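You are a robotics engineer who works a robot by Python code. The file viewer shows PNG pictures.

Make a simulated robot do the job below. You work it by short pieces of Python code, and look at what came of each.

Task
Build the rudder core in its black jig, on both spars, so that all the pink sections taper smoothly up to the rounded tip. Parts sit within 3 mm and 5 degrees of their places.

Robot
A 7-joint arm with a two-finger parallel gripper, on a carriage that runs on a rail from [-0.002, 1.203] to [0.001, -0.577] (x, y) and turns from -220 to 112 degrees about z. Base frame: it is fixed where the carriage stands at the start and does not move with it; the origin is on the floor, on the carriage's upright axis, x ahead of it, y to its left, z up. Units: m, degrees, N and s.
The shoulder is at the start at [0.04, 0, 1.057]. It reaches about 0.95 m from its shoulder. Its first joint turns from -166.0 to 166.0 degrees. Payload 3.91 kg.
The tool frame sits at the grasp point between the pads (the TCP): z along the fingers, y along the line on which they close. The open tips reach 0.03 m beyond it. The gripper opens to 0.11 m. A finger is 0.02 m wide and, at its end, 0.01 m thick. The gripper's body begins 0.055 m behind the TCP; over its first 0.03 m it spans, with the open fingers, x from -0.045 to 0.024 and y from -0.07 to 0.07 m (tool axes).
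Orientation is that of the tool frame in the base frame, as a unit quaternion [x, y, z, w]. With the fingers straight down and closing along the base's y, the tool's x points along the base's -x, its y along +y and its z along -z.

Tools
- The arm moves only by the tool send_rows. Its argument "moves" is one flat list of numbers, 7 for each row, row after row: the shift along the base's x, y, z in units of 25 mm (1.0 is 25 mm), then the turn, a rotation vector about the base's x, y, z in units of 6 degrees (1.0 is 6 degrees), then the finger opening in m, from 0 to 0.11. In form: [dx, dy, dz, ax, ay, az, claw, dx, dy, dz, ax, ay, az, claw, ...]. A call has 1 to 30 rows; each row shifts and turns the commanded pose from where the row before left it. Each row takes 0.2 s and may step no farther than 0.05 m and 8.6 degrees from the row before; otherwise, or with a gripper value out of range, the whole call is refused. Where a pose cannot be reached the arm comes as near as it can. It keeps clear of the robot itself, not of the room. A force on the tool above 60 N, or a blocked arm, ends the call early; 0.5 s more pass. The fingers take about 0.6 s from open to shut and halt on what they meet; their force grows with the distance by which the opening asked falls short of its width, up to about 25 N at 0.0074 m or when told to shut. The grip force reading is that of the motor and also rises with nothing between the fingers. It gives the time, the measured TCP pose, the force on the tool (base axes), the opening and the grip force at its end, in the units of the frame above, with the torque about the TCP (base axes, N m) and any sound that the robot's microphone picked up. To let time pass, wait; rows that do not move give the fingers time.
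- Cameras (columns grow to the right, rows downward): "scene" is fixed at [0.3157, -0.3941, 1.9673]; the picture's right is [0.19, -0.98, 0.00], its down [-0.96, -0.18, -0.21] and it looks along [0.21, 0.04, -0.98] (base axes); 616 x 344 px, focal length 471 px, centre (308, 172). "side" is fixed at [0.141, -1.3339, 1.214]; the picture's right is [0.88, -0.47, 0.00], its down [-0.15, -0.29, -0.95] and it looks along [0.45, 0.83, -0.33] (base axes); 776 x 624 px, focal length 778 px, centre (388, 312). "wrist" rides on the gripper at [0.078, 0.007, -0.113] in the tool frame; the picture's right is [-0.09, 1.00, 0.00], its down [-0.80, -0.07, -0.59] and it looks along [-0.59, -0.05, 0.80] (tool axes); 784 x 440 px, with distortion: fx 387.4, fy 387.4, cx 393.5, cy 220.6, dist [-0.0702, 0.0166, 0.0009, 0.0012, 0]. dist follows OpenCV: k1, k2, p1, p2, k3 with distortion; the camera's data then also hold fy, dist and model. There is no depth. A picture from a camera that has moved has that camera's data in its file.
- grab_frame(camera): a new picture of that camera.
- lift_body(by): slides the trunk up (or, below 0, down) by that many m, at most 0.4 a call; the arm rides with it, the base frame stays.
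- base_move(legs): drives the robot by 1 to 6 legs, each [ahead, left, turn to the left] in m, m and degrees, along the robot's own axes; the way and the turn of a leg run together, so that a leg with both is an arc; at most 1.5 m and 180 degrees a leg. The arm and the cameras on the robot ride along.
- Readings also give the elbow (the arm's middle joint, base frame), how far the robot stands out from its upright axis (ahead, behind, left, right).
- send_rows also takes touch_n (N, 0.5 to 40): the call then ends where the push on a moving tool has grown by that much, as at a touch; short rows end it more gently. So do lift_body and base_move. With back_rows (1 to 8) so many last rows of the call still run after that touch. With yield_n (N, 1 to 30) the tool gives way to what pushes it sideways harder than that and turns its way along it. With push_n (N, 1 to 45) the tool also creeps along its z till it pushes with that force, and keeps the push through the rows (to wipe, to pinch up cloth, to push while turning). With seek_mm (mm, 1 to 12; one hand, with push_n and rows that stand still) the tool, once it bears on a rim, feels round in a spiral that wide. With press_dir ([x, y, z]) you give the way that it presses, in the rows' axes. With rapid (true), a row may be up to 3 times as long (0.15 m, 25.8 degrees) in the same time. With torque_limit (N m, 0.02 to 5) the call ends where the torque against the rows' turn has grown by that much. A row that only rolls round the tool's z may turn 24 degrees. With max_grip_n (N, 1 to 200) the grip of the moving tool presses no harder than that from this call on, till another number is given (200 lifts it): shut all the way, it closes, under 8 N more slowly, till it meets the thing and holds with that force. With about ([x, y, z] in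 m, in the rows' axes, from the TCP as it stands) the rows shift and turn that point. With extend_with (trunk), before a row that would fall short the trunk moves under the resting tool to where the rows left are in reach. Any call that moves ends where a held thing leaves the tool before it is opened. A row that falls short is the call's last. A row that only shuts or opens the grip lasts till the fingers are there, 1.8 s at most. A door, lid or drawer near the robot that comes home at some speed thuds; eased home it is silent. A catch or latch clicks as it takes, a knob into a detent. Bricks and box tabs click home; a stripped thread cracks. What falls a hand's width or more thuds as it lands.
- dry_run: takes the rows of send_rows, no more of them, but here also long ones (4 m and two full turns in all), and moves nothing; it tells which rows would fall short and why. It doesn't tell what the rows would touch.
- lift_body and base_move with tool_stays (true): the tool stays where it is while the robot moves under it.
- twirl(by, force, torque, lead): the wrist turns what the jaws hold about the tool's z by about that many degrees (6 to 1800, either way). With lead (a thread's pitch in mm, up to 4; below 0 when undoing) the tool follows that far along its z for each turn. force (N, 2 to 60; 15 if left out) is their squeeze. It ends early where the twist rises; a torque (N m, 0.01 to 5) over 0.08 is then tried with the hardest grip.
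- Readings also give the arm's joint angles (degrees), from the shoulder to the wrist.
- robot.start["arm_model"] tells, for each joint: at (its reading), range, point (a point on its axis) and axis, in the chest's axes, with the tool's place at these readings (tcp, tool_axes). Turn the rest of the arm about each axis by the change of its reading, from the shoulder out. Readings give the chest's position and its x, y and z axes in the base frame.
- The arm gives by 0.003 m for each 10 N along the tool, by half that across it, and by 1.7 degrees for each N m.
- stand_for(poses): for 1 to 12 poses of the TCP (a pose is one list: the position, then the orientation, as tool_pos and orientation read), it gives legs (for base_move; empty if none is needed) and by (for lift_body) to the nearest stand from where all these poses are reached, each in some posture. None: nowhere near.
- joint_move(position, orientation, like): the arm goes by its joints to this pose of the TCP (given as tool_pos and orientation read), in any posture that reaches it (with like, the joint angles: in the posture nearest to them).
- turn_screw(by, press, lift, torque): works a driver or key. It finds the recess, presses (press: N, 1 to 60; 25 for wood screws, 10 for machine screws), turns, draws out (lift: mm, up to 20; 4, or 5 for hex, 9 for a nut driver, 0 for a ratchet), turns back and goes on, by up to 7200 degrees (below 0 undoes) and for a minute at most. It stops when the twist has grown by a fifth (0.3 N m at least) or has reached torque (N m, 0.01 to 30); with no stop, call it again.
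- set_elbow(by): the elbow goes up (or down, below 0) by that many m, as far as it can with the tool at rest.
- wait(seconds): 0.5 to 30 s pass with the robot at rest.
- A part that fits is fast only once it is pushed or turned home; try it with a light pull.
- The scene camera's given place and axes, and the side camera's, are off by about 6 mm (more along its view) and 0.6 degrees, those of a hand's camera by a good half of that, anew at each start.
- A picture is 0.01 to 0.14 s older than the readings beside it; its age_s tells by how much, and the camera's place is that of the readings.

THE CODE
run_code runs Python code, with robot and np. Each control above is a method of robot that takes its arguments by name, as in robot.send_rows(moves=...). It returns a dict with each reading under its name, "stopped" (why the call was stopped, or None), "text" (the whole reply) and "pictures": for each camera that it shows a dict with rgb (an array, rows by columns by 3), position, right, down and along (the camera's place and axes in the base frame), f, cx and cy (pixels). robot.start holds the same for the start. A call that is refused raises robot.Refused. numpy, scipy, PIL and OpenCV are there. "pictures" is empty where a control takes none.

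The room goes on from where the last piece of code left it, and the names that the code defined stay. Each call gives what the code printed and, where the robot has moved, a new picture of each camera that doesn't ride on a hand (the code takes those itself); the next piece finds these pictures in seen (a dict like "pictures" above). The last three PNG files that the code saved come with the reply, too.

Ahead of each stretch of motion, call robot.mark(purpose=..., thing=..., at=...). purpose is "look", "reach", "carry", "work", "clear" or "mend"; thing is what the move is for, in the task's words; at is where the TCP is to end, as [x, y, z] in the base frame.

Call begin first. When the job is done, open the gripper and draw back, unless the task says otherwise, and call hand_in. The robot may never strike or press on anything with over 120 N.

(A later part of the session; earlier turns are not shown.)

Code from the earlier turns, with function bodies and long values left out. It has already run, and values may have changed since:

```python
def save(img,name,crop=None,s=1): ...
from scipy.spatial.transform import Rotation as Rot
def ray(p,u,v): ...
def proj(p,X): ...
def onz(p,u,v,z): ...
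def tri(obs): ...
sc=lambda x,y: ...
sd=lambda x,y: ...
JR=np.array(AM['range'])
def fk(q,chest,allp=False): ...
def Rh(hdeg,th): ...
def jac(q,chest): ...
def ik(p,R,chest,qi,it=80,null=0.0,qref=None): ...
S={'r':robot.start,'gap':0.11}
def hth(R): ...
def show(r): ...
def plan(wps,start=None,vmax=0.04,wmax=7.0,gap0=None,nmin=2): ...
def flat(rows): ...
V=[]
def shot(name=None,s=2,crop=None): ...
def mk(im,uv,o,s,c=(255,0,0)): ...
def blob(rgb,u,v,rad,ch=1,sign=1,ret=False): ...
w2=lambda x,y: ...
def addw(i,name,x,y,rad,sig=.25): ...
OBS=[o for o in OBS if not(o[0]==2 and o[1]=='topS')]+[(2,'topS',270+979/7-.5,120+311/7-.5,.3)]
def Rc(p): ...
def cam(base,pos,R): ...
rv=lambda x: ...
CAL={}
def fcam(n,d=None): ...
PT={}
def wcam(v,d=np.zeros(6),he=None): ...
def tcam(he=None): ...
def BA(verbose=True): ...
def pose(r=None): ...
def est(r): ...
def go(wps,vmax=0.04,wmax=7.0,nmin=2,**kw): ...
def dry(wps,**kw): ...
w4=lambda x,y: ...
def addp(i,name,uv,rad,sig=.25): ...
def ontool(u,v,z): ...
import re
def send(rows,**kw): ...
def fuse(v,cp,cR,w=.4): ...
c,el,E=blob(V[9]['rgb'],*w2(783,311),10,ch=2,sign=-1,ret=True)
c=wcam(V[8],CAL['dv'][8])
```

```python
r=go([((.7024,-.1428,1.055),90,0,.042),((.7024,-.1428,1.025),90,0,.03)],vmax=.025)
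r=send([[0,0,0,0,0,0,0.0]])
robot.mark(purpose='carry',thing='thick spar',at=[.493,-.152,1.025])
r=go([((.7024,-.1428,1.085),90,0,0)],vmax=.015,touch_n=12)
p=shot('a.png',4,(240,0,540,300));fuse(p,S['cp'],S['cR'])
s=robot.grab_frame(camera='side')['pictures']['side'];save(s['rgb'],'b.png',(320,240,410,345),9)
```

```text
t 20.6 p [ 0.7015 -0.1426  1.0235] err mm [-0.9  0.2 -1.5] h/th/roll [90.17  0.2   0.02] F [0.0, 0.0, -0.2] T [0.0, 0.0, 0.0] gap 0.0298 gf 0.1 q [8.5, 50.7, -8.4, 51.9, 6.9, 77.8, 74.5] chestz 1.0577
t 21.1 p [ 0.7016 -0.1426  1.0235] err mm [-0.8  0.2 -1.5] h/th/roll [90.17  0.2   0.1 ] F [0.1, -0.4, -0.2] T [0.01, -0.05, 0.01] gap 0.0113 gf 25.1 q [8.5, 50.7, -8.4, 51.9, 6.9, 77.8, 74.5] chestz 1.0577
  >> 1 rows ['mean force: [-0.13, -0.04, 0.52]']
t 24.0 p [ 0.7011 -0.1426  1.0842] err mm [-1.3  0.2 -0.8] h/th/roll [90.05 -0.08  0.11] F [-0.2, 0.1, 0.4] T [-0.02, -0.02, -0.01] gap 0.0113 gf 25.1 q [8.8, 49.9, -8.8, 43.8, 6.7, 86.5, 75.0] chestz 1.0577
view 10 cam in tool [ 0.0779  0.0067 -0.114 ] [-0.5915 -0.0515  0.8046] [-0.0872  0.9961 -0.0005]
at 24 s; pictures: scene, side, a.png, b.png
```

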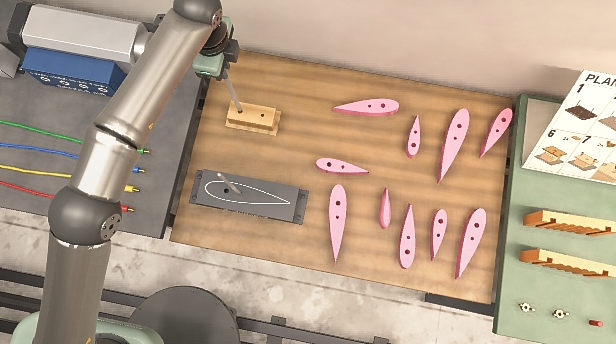

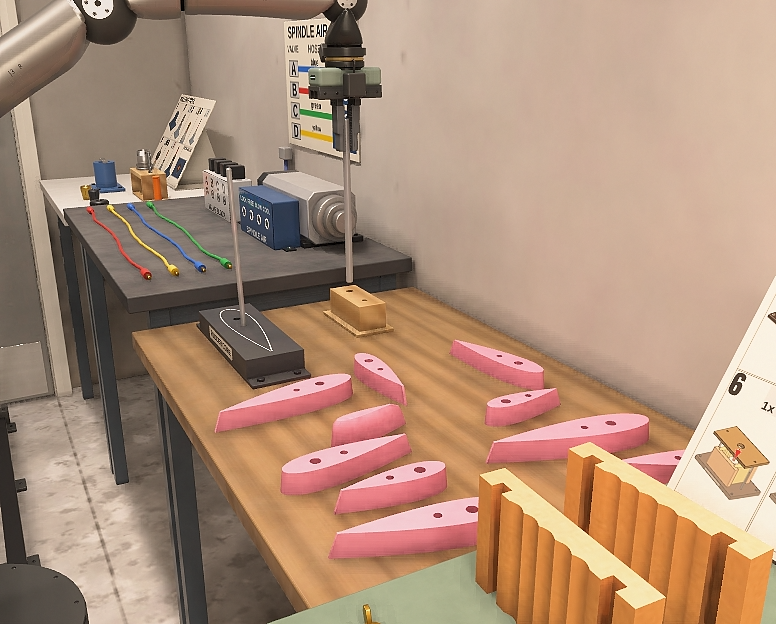

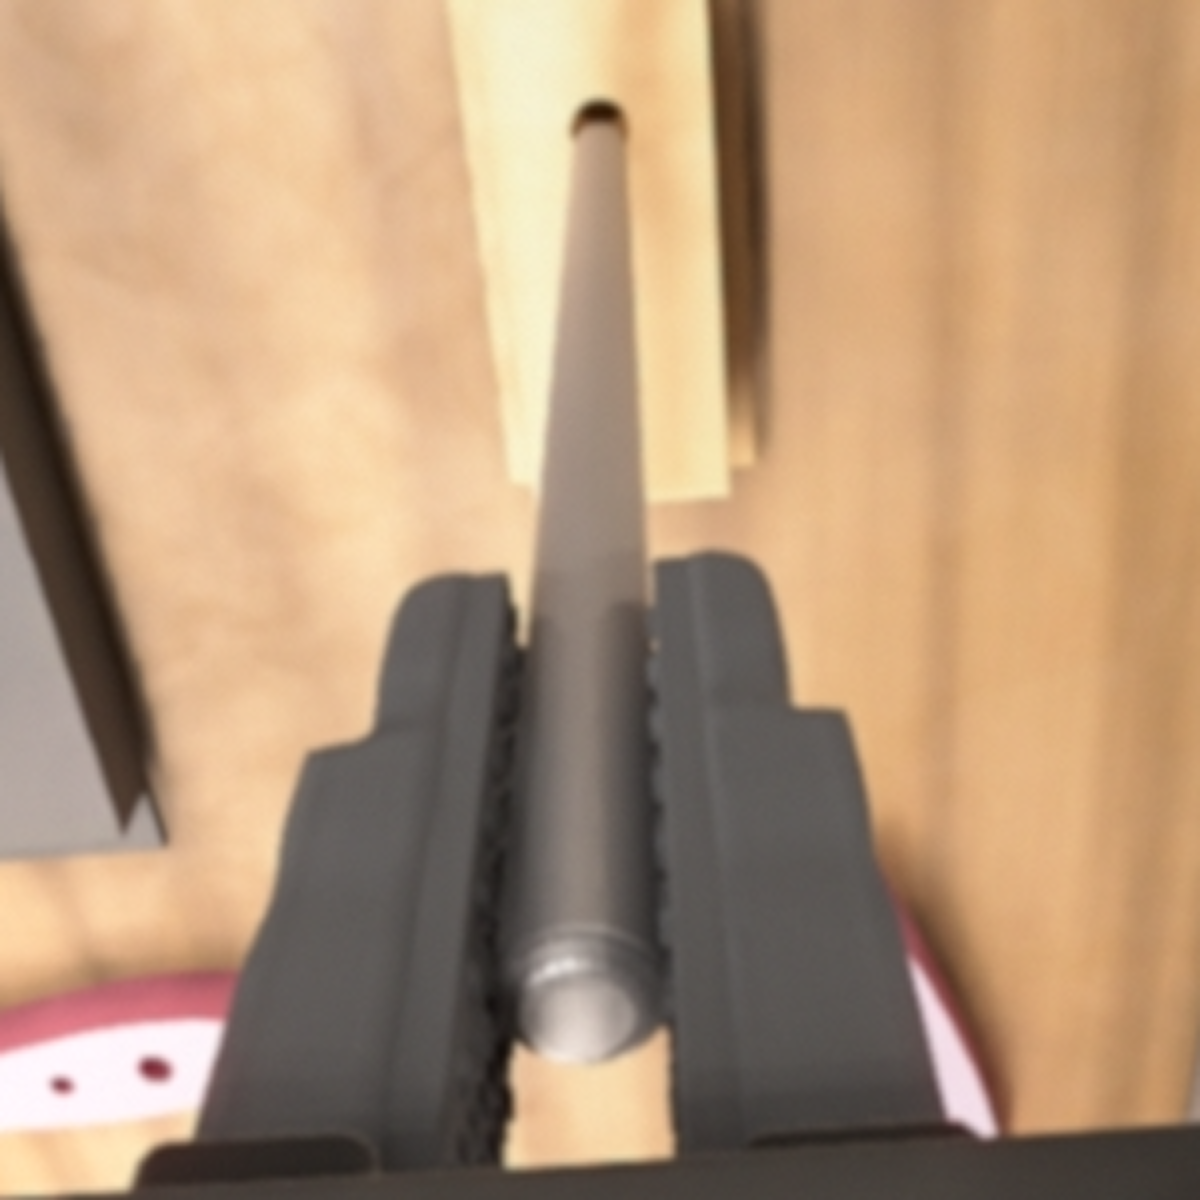

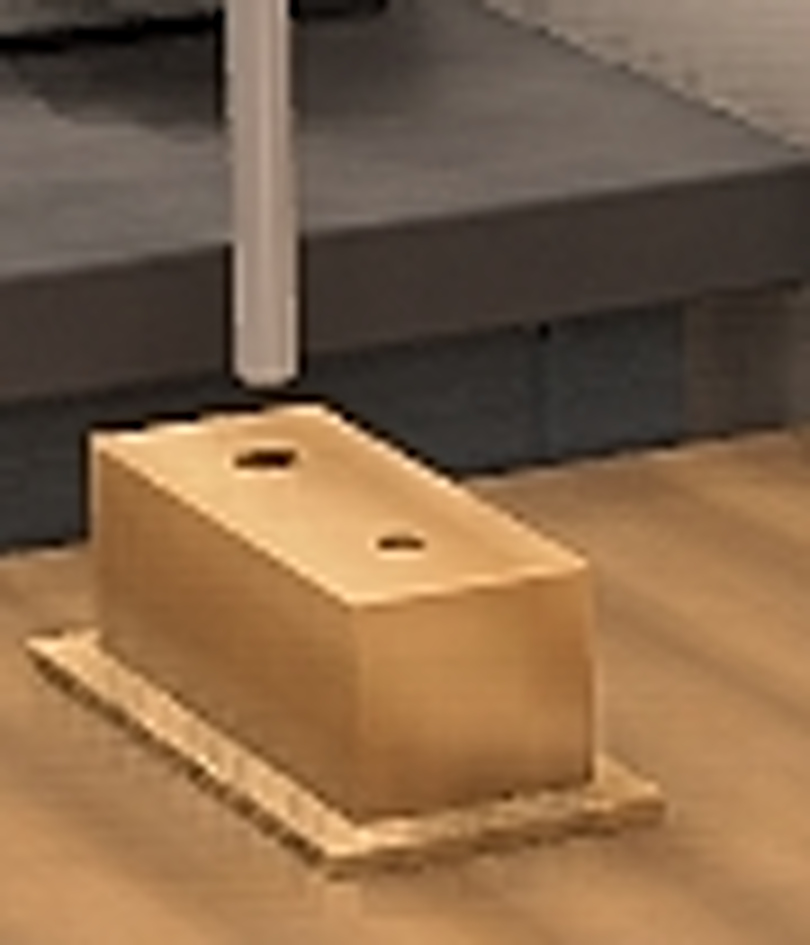

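```python
print('bottom',ontool(*w4(599,148),.259),'top',ontool(*w4(580,1015),-.019))
r=go([((.56,-.149,1.082),90,0,0),((.493,-.152,1.063),90,0,0)],vmax=.035)
p=shot('a.png',10,(340,0,440,80));fuse(p,S['cp'],S['cR'])
s=robot.grab_frame(camera='side')['pictures']['side'];save(s['rgb'],'b.png',(215,285,275,340),14)
c=wcam(p);print(proj(c,[PT['jigS'],PT['jigB']]))
```

```text
bottom [0.0007 0.0001 0.259 ] top [ 0.0002 -0.0003 -0.019 ]
t 26.1 p [ 0.493  -0.1526  1.063 ] err mm [ 0.  -0.6  0. ] h/th/roll [90.07 -0.09  0.06] F [0.0, 1.3, 0.1] T [0.05, -0.02, 0.01] gap 0.0113 gf 25.0 q [8.9, 16.9, -11.7, 102.5, 3.8, 60.9, 67.9] chestz 1.0577
view 11 cam in tool [ 0.0759  0.0056 -0.1138] [-0.5921 -0.0498  0.8043] [-0.086   0.9963 -0.0017]
[[392.5134  75.2873]
 [389.152   34.4301]]
at 26 s; pictures: scene, side, a.png, b.png
```

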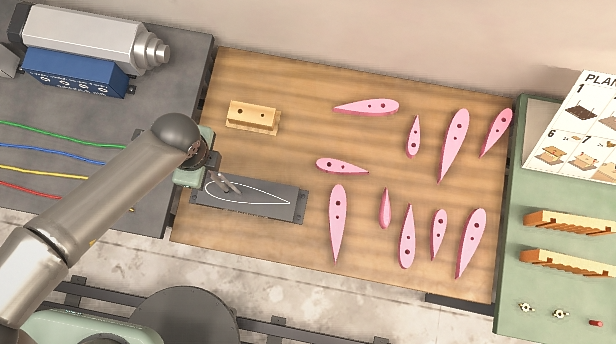

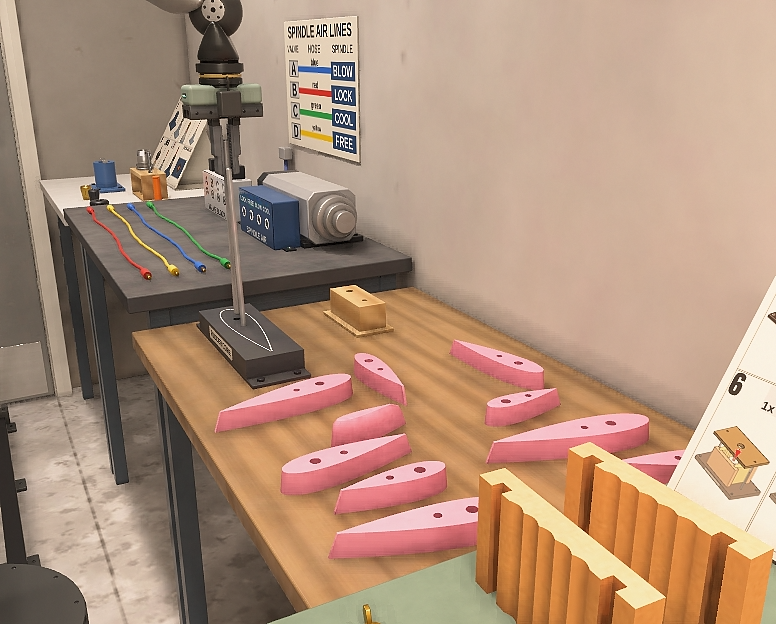

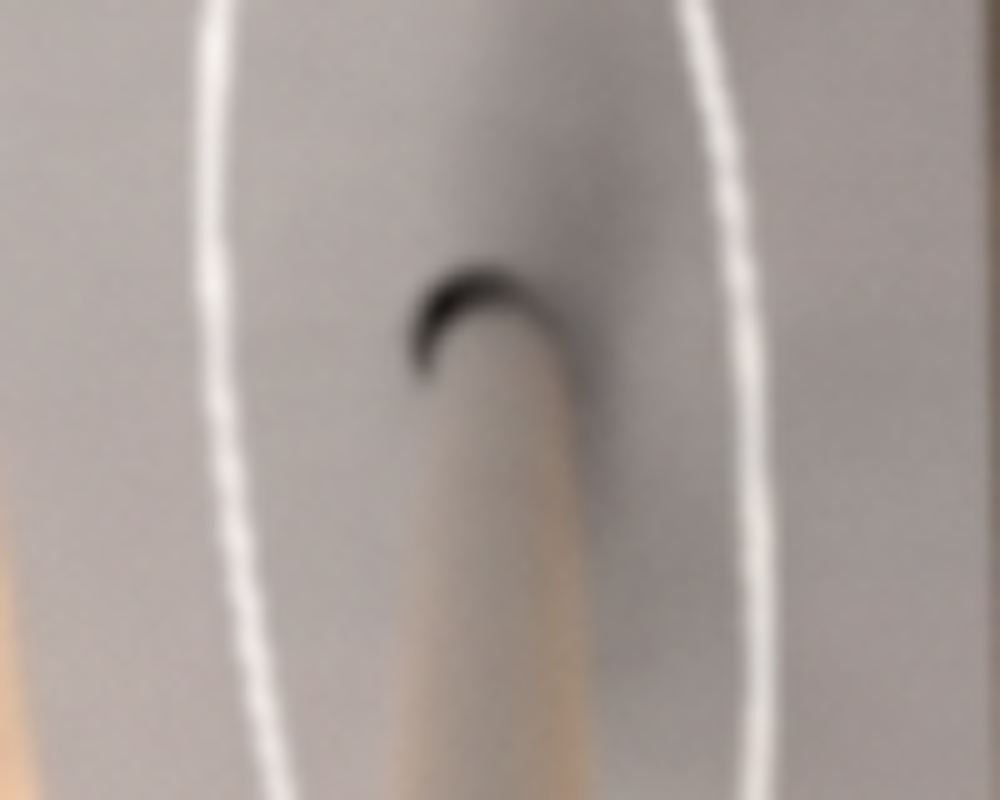

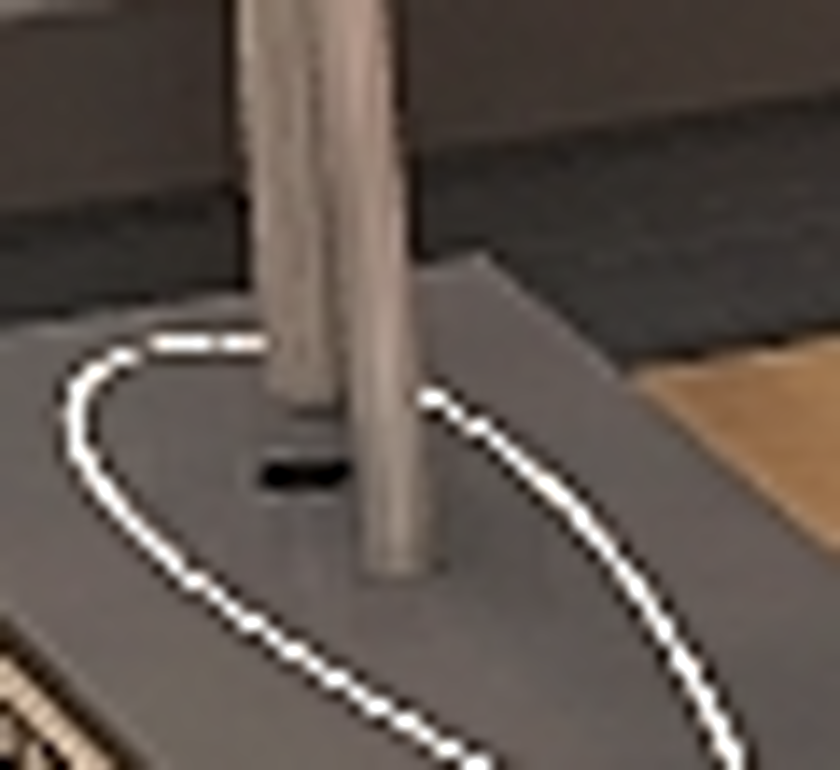

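```python
r=go([((.4918,-.1513,1.057),90,0,0),((.4920,-.1515,1.04),90,0,0),((.4922,-.1517,1.018),90,0,0)],vmax=.005,touch_n=8)
p=shot('a.png',4,(240,0,540,300))
```

```text
t 28.8 p [ 0.4929 -0.1515  1.0243] err mm [0.7 0.1 0. ] h/th/roll [90.06 -0.08  0.1 ] F [0.5, -0.7, 0.2] T [-0.05, 0.03, 0.0] gap 0.0113 gf 25.5 q [8.9, 19.3, -11.6, 105.8, 4.6, 55.2, 67.4] chestz 1.0577
  >> 11 rows ["stopped in row 11: the force on the tool changed by as much as was asked; the commanded pose now lies on the row's line, as far along as the tool got"]
view 12 cam in tool [ 0.0775  0.005  -0.1144] [-0.5924 -0.0507  0.8041] [-0.086   0.9962 -0.0006]
at 29 s; pictures: scene, side, a.png
```

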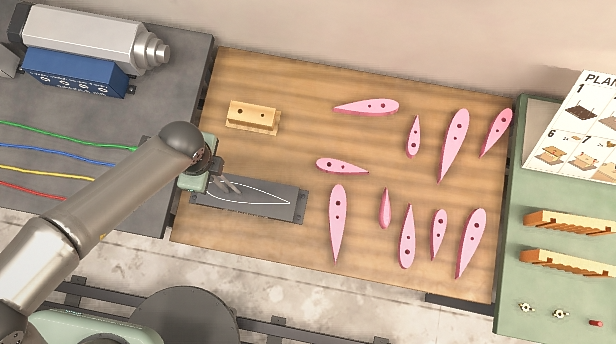

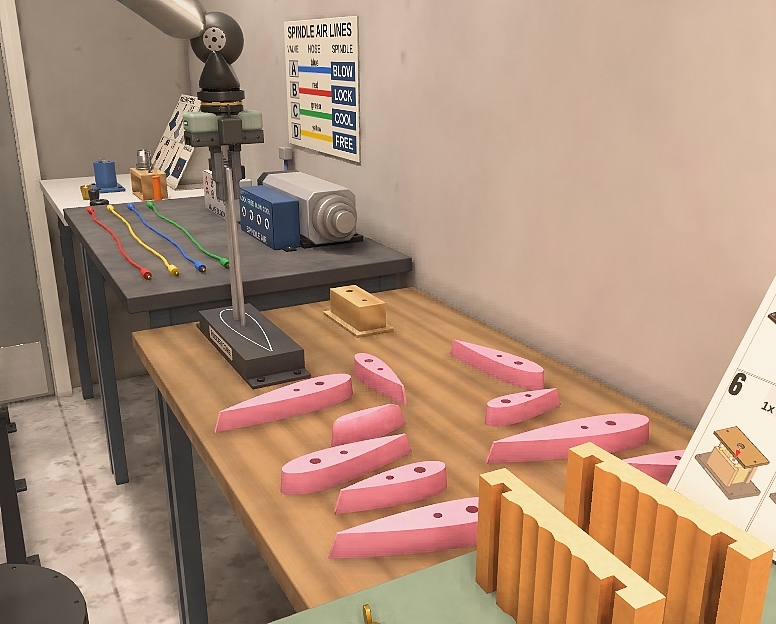

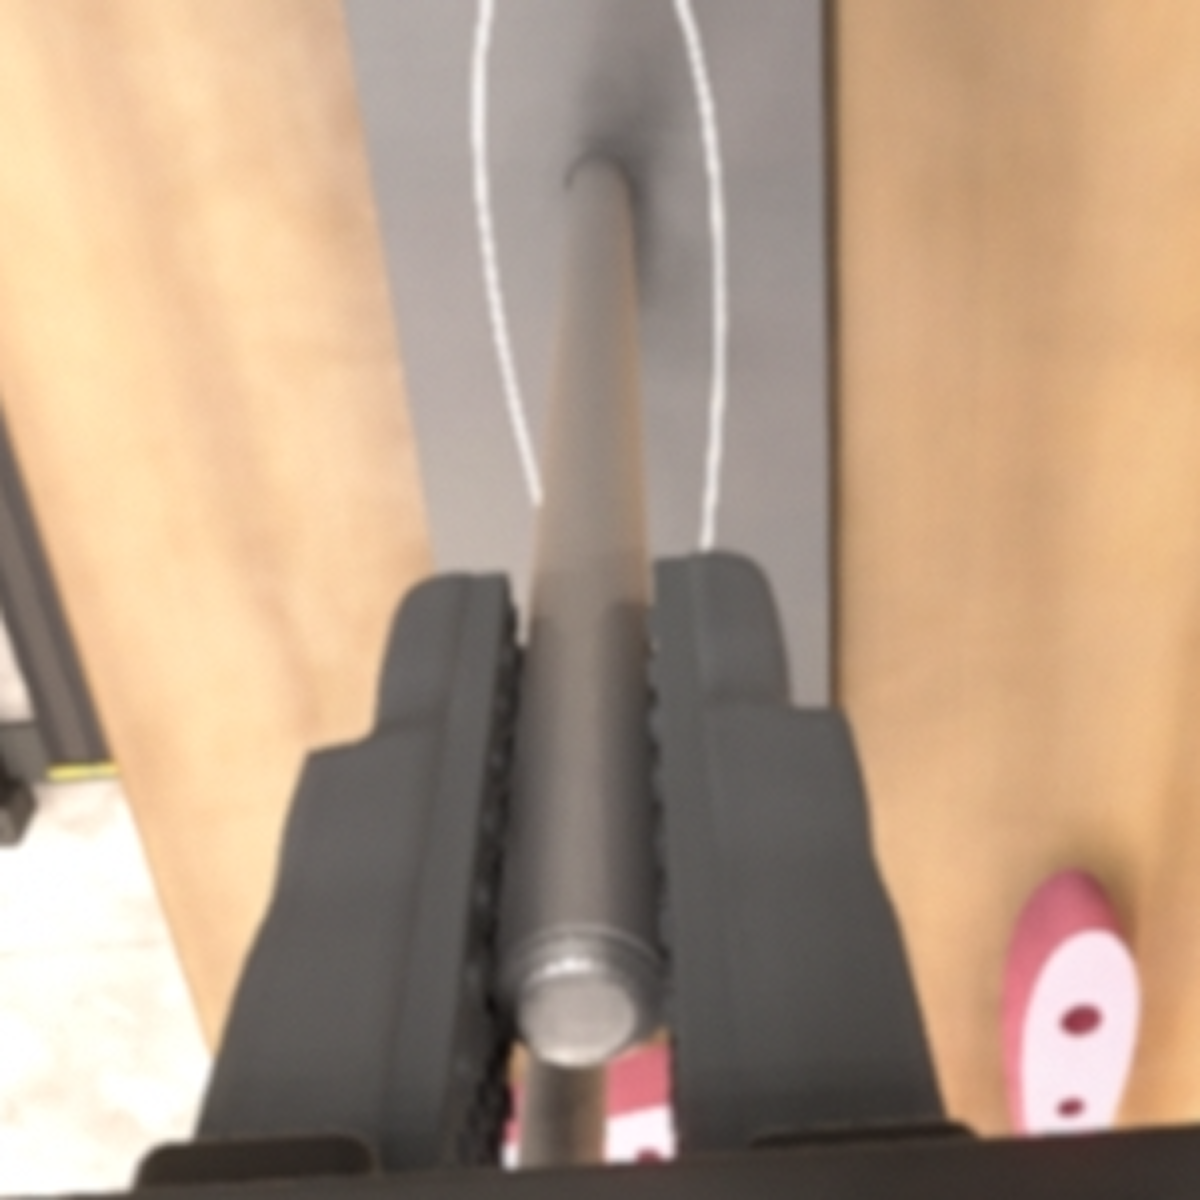

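```python
robot.mark(purpose='clear',thing='thick spar',at=[.495,-.16,1.095])
r=send([[0,0,0,0,0,0,.02],[0,0,0,0,0,0,.05]])
r=go([((.4925,-.153,1.06),90,0,.065),((.495,-.16,1.095),90,0,.07)],vmax=.03)
p=shot('a.png',4,(240,0,540,300));fuse(p,S['cp'],S['cR'])
save(p['rgb'],'b.png',None,2)
```

```text
t 29.7 p [ 0.4926 -0.1515  1.024 ] err mm [ 0.4  0.2 -0.3] h/th/roll [90.05 -0.07  0.05] F [0.5, 0.3, 0.6] T [0.03, 0.0, -0.02] gap 0.0504 gf 0.1 q [8.9, 19.3, -11.6, 105.9, 4.6, 55.2, 67.4] chestz 1.0577
  >> 2 rows ['mean force: [-0.19, 0.2, 0.22]']
t 31.0 p [ 0.4952 -0.1599  1.0952] err mm [0.2 0.1 0.2] h/th/roll [90.04 -0.09  0.07] F [-0.4, -0.7, 0.9] T [-0.02, 0.01, 0.01] gap 0.0697 gf 0.2 q [9.1, 15.8, -12.4, 98.6, 3.6, 65.9, 67.4] chestz 1.0577
view 13 cam in tool [ 0.0782  0.0062 -0.1133] [-0.5906 -0.0517  0.8053] [-0.0873  0.9961 -0.0001]
at 31 s; pictures: scene, side, a.png, b.png
```

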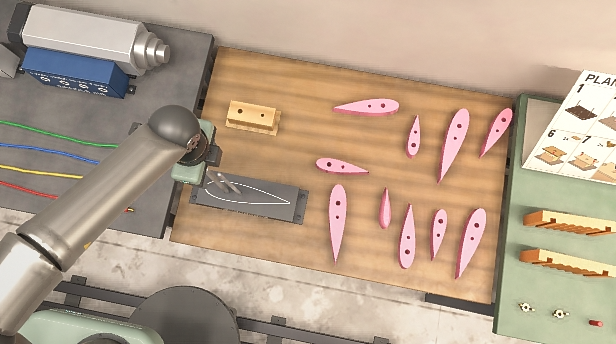

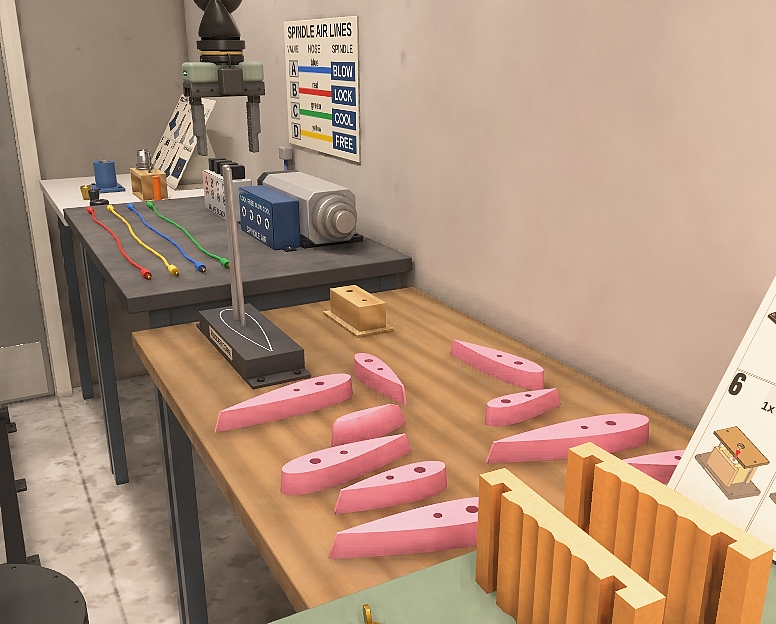

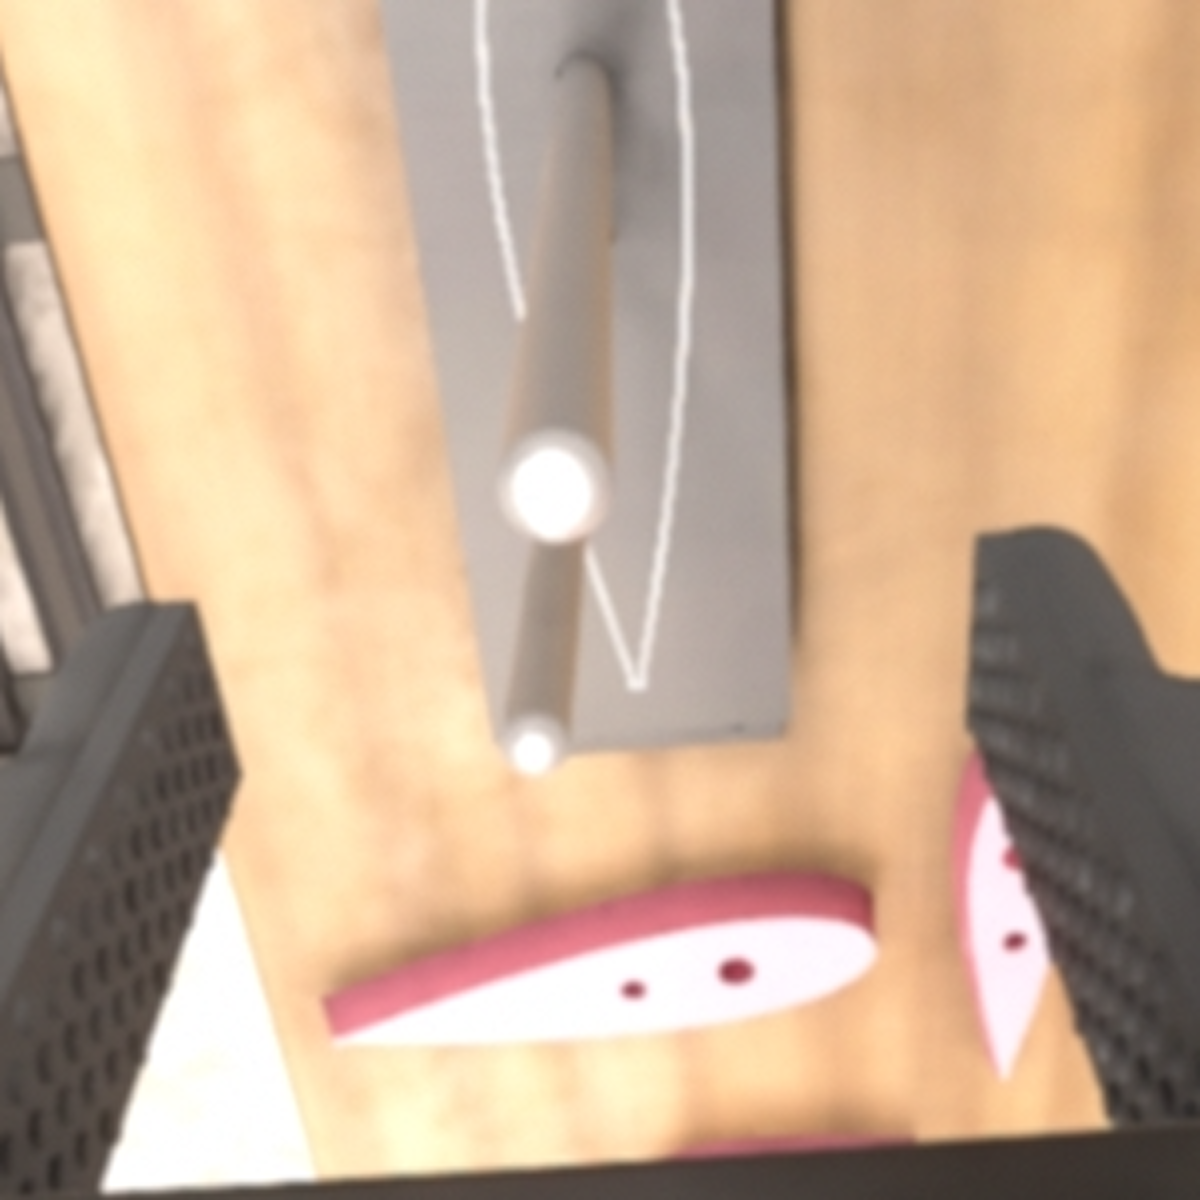

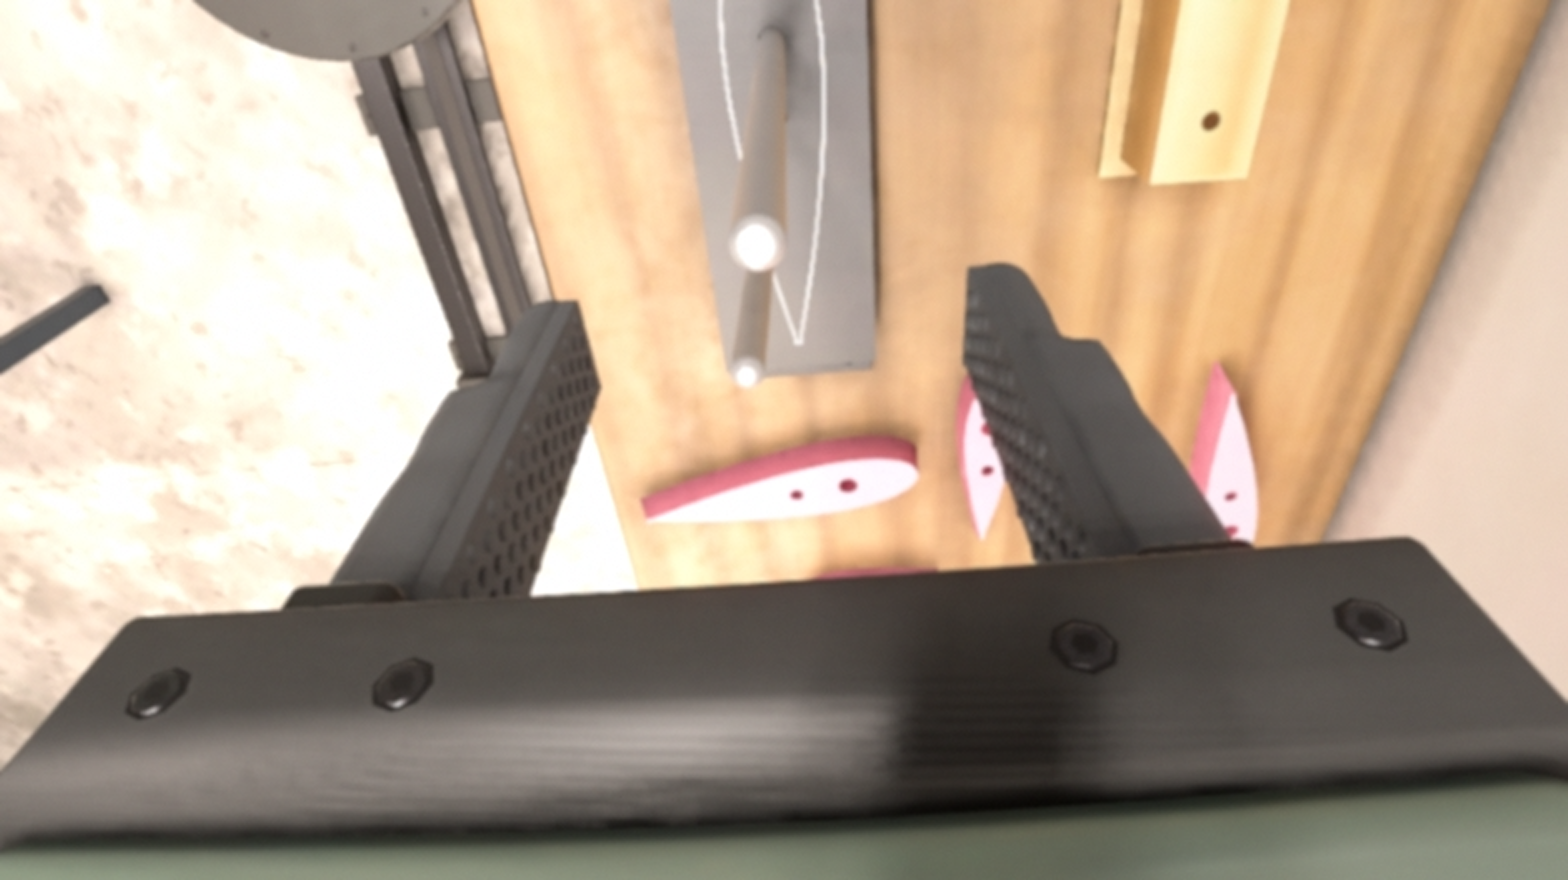

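```python
addp(13,'A_B',w4(736,971),4.5);addp(13,'A_S',w4(633,990),3);addp(13,'B_S',w4(1015,941),3);addw(13,'C_S',1231,496,3);addw(13,'stS',1211,121,5)
BA(False)
c=wcam(V[13],CAL['dv'][13]);TB=onz(c,*w4(551,491),1.043);TS=onz(c,*w4(533,751),1.043);print(TB,TS,np.linalg.norm(TB-TS),PT['jigB'],PT['jigS'],CAL['dv'][13])
def track(q,ch,wps,start):
    hold=S.get('h');S['h']=start[2]
    rows,Q=plan(wps,start=start[:2],vmax=.02,wmax=3.5);S['h']=hold
    out=[];em=0
    for k in Q[1:]:
        q,e=ik(k[:3],Rh(k[3],k[4]),ch,q,it=8);out.append(q);em=max(em,e)
    return np.array(out),em
def grasp(n,side,th,back=0.0):
    B,Sm=PT[n+'_B'],PT[n+'_S'];d=(B-Sm);d[2]=0;d/=np.linalg.norm(d);h=np.degrees(np.arctan2(d[1],d[0]))
    return np.r_[(Sm-d*back)[:2],.789],h
qj=np.array(S['r']['joint angles'])
for y0,zc in [(-.35,1.057),(-.35,.95),(-.28,1.057)]:
    ch=np.array([0,y0,zc]);print('---',y0,zc)
    pj=np.array([.493,-.21,1.10]);q,e=ik(pj,Rh(90,45),ch,[0,20,-5,105,55,55,60]);print('jig',np.round(q),round(e,4))
    Qs,e=track(q,ch,[((.493,-.21,.825),90,45,0)],(pj,Rh(90,45),90));print('jigbot',np.round(Qs[-1]),round(e,4))
    for n in 'EAICGF':
        p,h=grasp(n,0,45,.025)
        if n=='C': h+=360
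        if n=='G': h%=360
        Qs,e=track(q,ch,[(p+[0,0,.1],h,45,0),(p,h,45,0)],(pj,Rh(90,45),90))
        print(n,round(h,1),np.round(Qs[-1]),'err %.4f'%e,'maxstep',np.round(np.abs(np.diff(Qs,axis=0)).max(),1),'minq6',np.round(np.abs(Qs[:,5]).min()),'margin',np.round(np.minimum(Qs-JR[:,0],JR[:,1]-Qs).min()))
```

```text
13 A_B [423.5868 242.3909] [-0.0382  0.0159] [5.91 8.35]
13 A_S [397.9067 247.0359] [ 0.0317 -0.0891] [3.79 5.32]
13 B_S [493.23   234.8878] [-0.145   0.0128] [3.7 5.1]
13 C_S [614.8088 247.8057] [-0.4412  0.0557] [3.12 5.22]
13 stS [605.066   60.1215] [-0.184  -0.1285] [7.31 9.86]
he [-0.0116  0.0005  0.0184 -0.0049 -0.0024  0.0017 -0.0087] +- [0.0004 0.0002 0.0007 0.001  0.0013 0.0011 0.0023] 
w,zt,zs,zj [0.0092 0.03   0.7839 0.7936] [0.0001 0.0005 0.0008 0.0008] cost 29.581766298723192 293
scene rms 0.21 [('jigc1', array([-0.3, -1.1]))] 
2 rms 0.30 [('jigB', array([-0.7, -0.7]))] [ 0.1757 -0.2636  0.1948 -0.3271 -0.6095  0.7748]
[ 0.492  -0.1525  1.043 ] [ 0.4866 -0.1827  1.043 ] 0.030750998297150643 [ 0.493  -0.1519  0.7936] [ 0.4928 -0.1877  0.7936] [ 0.0002  0.0001  0.0001 -0.0003 -0.0005  0.0008]
--- -0.35 1.057
jig [ -2.  15.  -3. 109.  51.  68.  64.] 0.0
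jigbot [  3.  45.   2. 115.  70.  47.  27.] 0.0
E -10.4 [ 24.  66. -12.  73. 102.  22.  72.] err 0.0000 maxstep 3.8 minq6 22.0 margin 38.0
A 7.9 [  6.  47. -16. 141. 148.  57.   9.] err 0.0000 maxstep 8.9 minq6 30.0 margin 2.0
I -11.6 [ 37.  55. -22. 106. 118.  46.  38.] err 0.0000 maxstep 3.3 minq6 42.0 margin 27.0
C 283.1 [ 164.  118.  -86.    2. -106.  115. -172.] err 1.9205 maxstep 38.0 minq6 69.0 margin 0.0
G 183.8 [ 22.  69.  -3.  66. -17.  86. -21.] err 0.0000 maxstep 3.7 minq6 69.0 margin 7.0
F -22.8 [ 24.  82. -29.  41.  73.  25. 126.] err 0.0000 maxstep 3.9 minq6 25.0 margin 36.0
--- -0.35 0.95
jig [-3.  9. -4. 98. 47. 78. 76.] 0.0
jigbot [ -0.  31.  -1. 117.  62.  54.  41.] 0.0
E -10.4 [ 24.  55. -13.  76.  81.  22.  92.] err 0.0000 maxstep 3.7 minq6 22.0 margin 37.0
A 7.9 [  4.  26. -20. 145. 137.  41.  19.] err 0.0000 maxstep 10.9 minq6 22.0 margin 2.0
I -11.6 [ 36.  41. -23. 110. 104.  41.  51.] err 0.0000 maxstep 3.9 minq6 40.0 margin 37.0
C 283.1 [ -2.  69.   3.  45. -53.  67. -78.] err 0.2458 maxstep 17.3 minq6 67.0 margin 0.0
G 183.8 [ 26.  58.   3.  70. -21.  94. -20.] err 0.0519 maxstep 4.9 minq6 80.0 margin 0.0
F -22.8 [ 23.  71. -29.  47.  64.  29. 133.] err 0.0000 maxstep 3.4 minq6 29.0 margin 30.0
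--- -0.28 1.057
jig [  4.  16.  -6. 108.  48.  74.  58.] 0.0
jigbot [  8.  46.  -1. 114.  64.  52.  25.] 0.0
E -10.4 [ 28.  72. -17.  60.  88.  27.  88.] err 0.0000 maxstep 2.5 minq6 27.0 margin 39.0
A 7.9 [ 17.  48. -17. 135. 136.  55.  11.] err 0.0000 maxstep 7.2 minq6 36.0 margin 8.0
I -11.6 [ 43.  60. -21.  94. 107.  45.  47.] err 0.0000 maxstep 2.6 minq6 45.0 margin 34.0
C 283.1 [ 164.  112.  -32.    2.  -47.   65. -172.] err 2.2702 maxstep 45.1 minq6 37.0 margin 0.0
G 183.8 [ 27.  74.  -5.  55. -19.  91. -27.] err 0.0000 maxstep 3.8 minq6 75.0 margin 3.0
F -22.8 [ 35.  99. -49.   5.  71.  37. 151.] err 0.0339 maxstep 12.8 minq6 37.0 margin 3.0
at 31 s; pictures: none, as the robot has not moved
```

```python
robot.mark(purpose='reach',thing='largest pink section',at=[.73,-.704,.79])
c0=np.array(S['r']['chest position'])
r=robot.base_move(legs=[[0,-.34,0]]);print(r['text']);S['r']=r
S['cp']=S['cp']+np.array(r['chest position'])-c0;print(S['cp'],est(r)[0],hth(est(r)[1]))
pE,hE=grasp('E',0,45,.014);print(pE,hE)
S['h']=90
dry([((.66,-.66,.93),5,40,.08),(pE+[-.012,0,.06],hE,45,.08),(pE,hE,45,.075)])
p=shot('a.png');fuse(p,S['cp'],S['cR'],0)
```

```text
time_s: 33.4
tool_pos: [0.4951, -0.4984, 1.0952]
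orientation: [0.707, 0.707, 0.0, 0.001]
contact_force: [0.8, -0.5, 0.2]
torque: [-0.01, 0.04, -0.02]
finger_gap: 0.0697
grip_force: 0.1
joint angles: [9.1, 15.8, -12.4, 98.7, 3.6, 65.8, 67.4]
elbow: [0.176, -0.3672, 1.4152]
trunk travel left (down, up): [-0.502, 0.088]
robot x, y, heading: [0.0, -0.3393, -0.1]
stands out: [0.551, 0.209, 1.752, 0.449]
chest position: [0.0013, -0.3379, 1.0574]
chest axes: [[1.0, 0.0, -0.0002], [0.0, 1.0, 0.0001], [0.0002, -0.0001, 1.0]]
[ 0.4976 -0.4981  1.0947] [ 0.4963 -0.4983  1.0948] (np.float64(90.03957814202154), np.float64(-0.0915081924761055), np.float64(0.06599852988779961))
[ 0.73  -0.704  0.789] -10.374534292309773
20 rows
every row is in reach
view 14 cam in tool [ 0.0774  0.0055 -0.1131] [-0.5913 -0.0513  0.8048] [-0.0865  0.9962 -0.    ]
at 33 s; pictures: scene, side, a.png
```

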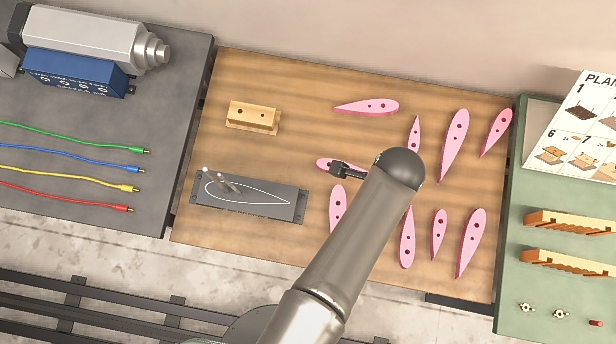

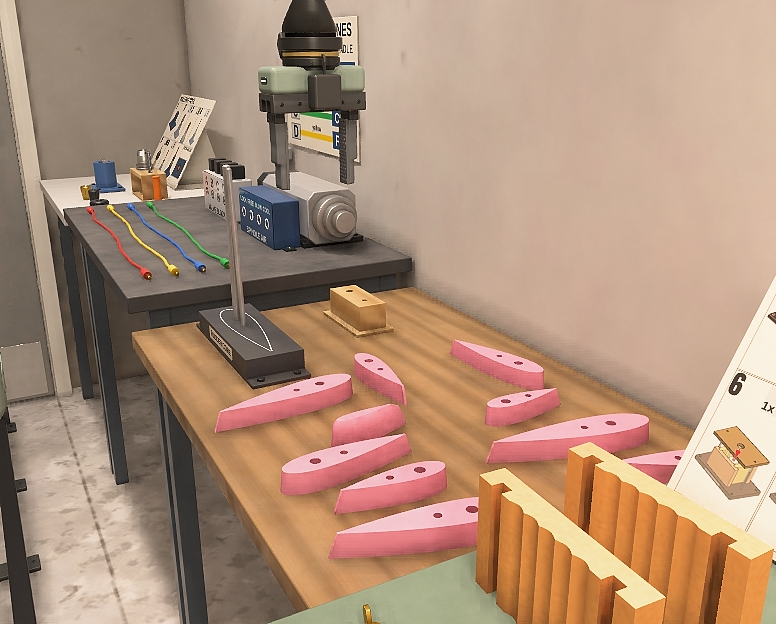

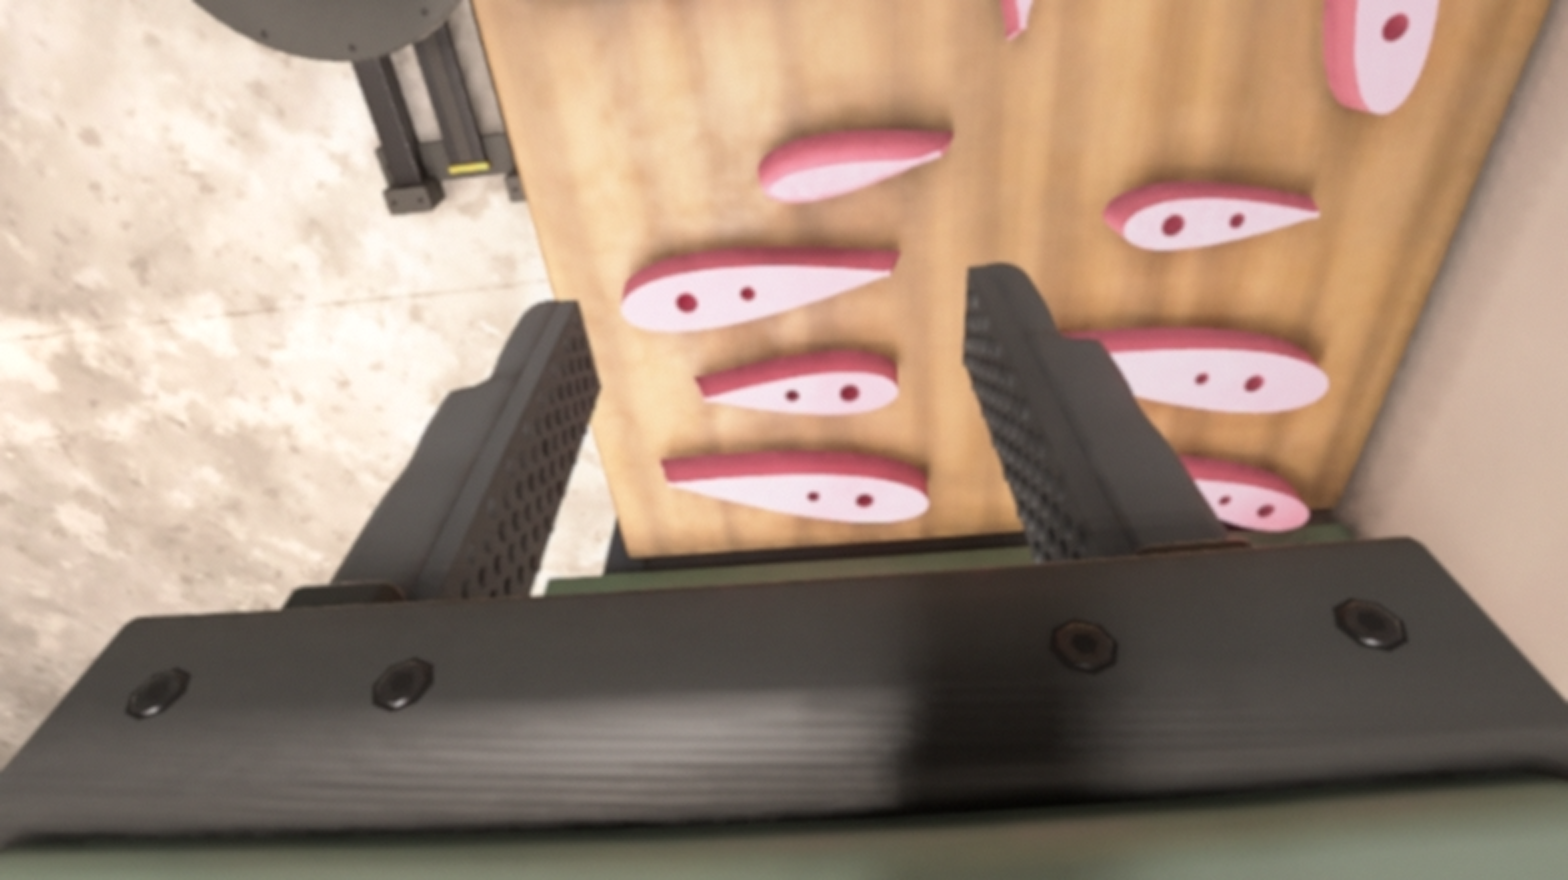

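```python
for v in V[:14]:
    if 'ep' not in v: v['ep'],v['eR']=est(v['r'])
CH0=np.array([0.0013,0.0003,1.0574])
S['cp']=np.array([.495,-.4983,1.095]);fuse(V[14],S['cp'],S['cR'])
for a in [('G_B',686,302,5.2),('G_S',747,293,3.6),('H_B',849,393,4.7),('H_S',792,395,3.2),('I_B',864,500,4.2),('I_S',813,496,2.8),('D_B',1173,225,5.6),('D_S',1237,220,3.7),('E_B',1254,383,4.8),('E_S',1201,378,3.2),('F_B',1265,511,4.2),('F_S',1224,500,2.8),('C_B',1395,27,7.5)]: addw(14,*a)
BA(False);print(CAL['dv'][14])
c=wcam(V[14],CAL['dv'][14])
for n,no,te in [('G',(622,309),(893,271)),('H',(899,389),(704,399)),('I',(929,503),(666,480)),('D',(1124,229),(1321,213)),('E',(1329,384),None),('F',(1309,515),None)]:
    a=onz(c,*w2(*no),CAL['zs']);print(n,'nose %.1f'%(1e3*np.linalg.norm(a-PT[n+'_B'])),'' if te is None else 'chord %.1f'%(1e3*np.linalg.norm(a-onz(c,*w2(*te),CAL['zs']))))
print('G te bottom',tri([(c,*w2(899,249)),(fcam('side'),*sd(693,516))]),'I',tri([(c,*w2(662,460)),(fcam('side'),*sd(446,836))]),'H',tri([(c,*w2(696,378)),(fcam('side'),*sd(464,703))]))
pE,hE=grasp('E',0,45,.014);print(pE,hE)
r=go([((.66,-.66,.93),5,40,.08),(pE+[-.010,.002,.055],hE,45,.08)])
p=shot('a.png');fuse(p,S['cp'],S['cR'])
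```

```text
14 G_B [342.9118 151.0531] [0.1618 0.3031] [ 8.82 10.09]
14 G_S [373.3705 146.4671] [0.1205 0.2171] [5.94 6.56]
14 H_B [424.3193 196.1162] [ 0.0693 -0.1338] [7.5  9.03]
14 H_S [395.6904 197.3519] [-0.0596  0.1019] [4.69 5.73]
14 I_B [431.7997 249.8568] [0.0497 0.1068] [5.75 7.8 ]
14 I_S [406.1403 247.7946] [-0.1097  0.0446] [3.8  4.94]
14 D_B [586.0674 112.2065] [-0.1826 -0.0435] [ 8.79 11.68]
14 D_S [617.9965 109.9161] [-0.2535  0.1661] [5.51 7.64]
14 E_B [626.5612 191.342 ] [-0.1888  0.092 ] [6.47 9.77]
14 E_S [600.367  188.9407] [0.117  0.1907] [4.23 6.22]
14 F_B [632.3138 255.0103] [ 0.0638 -0.2397] [5.11 8.38]
14 F_S [611.9243 249.7872] [0.1743 0.0372] [3.28 5.32]
14 C_B [697.2101  13.3041] [-0.0399  0.0541] [10.16 15.53]
he [-0.0115  0.0005  0.0183 -0.005  -0.0018  0.002  -0.0079] +- [0.0003 0.0002 0.0006 0.0009 0.0011 0.001  0.0019] 
w,zt,zs,zj [0.0092 0.03   0.7835 0.7933] [0.0001 0.0005 0.0008 0.0007] cost 31.50738063437529 325
scene rms 0.21 [('jigc1', array([-0.3, -1.1])), ('jigc2', array([-0.4,  0.7]))] 
2 rms 0.29 [('jigB', array([-0.6, -0.7]))] [ 0.1736 -0.31    0.2009 -0.3834 -0.6527  0.7475]
[ 0.0001  0.0001  0.      0.0007 -0.0002  0.0001]
G nose 38.3 chord 158.5
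H nose 31.4 chord 123.0
I nose 45.9 chord 183.7
D nose 27.2 chord 111.0
E nose 51.2 
F nose 36.2 
G te bottom (array([ 0.5561, -0.6163,  0.7559]), [0.0004, 0.0004]) I (array([ 0.3856, -0.759 ,  0.757 ]), [0.0008, 0.0008]) H (array([ 0.4211, -0.6937,  0.7567]), [0.0003, 0.0003])
[ 0.7302 -0.704   0.789 ] -10.609596736999574
t 37.5 p [ 0.7197 -0.7018  0.8436] err mm [-0.5  0.2 -0.4] h/th/roll [-10.79  44.79   0.15] F [-0.8, 0.0, -0.1] T [0.05, 0.01, 0.0] gap 0.0795 gf 0.0 q [30.5, 60.3, -2.6, 73.8, 81.1, 16.4, 85.5] chestz 1.0575
view 15 cam in tool [ 0.0789  0.0079 -0.1148] [-0.5903 -0.0533  0.8053] [-0.0885  0.9961  0.001 ]
at 37 s; pictures: scene, side, a.png
```

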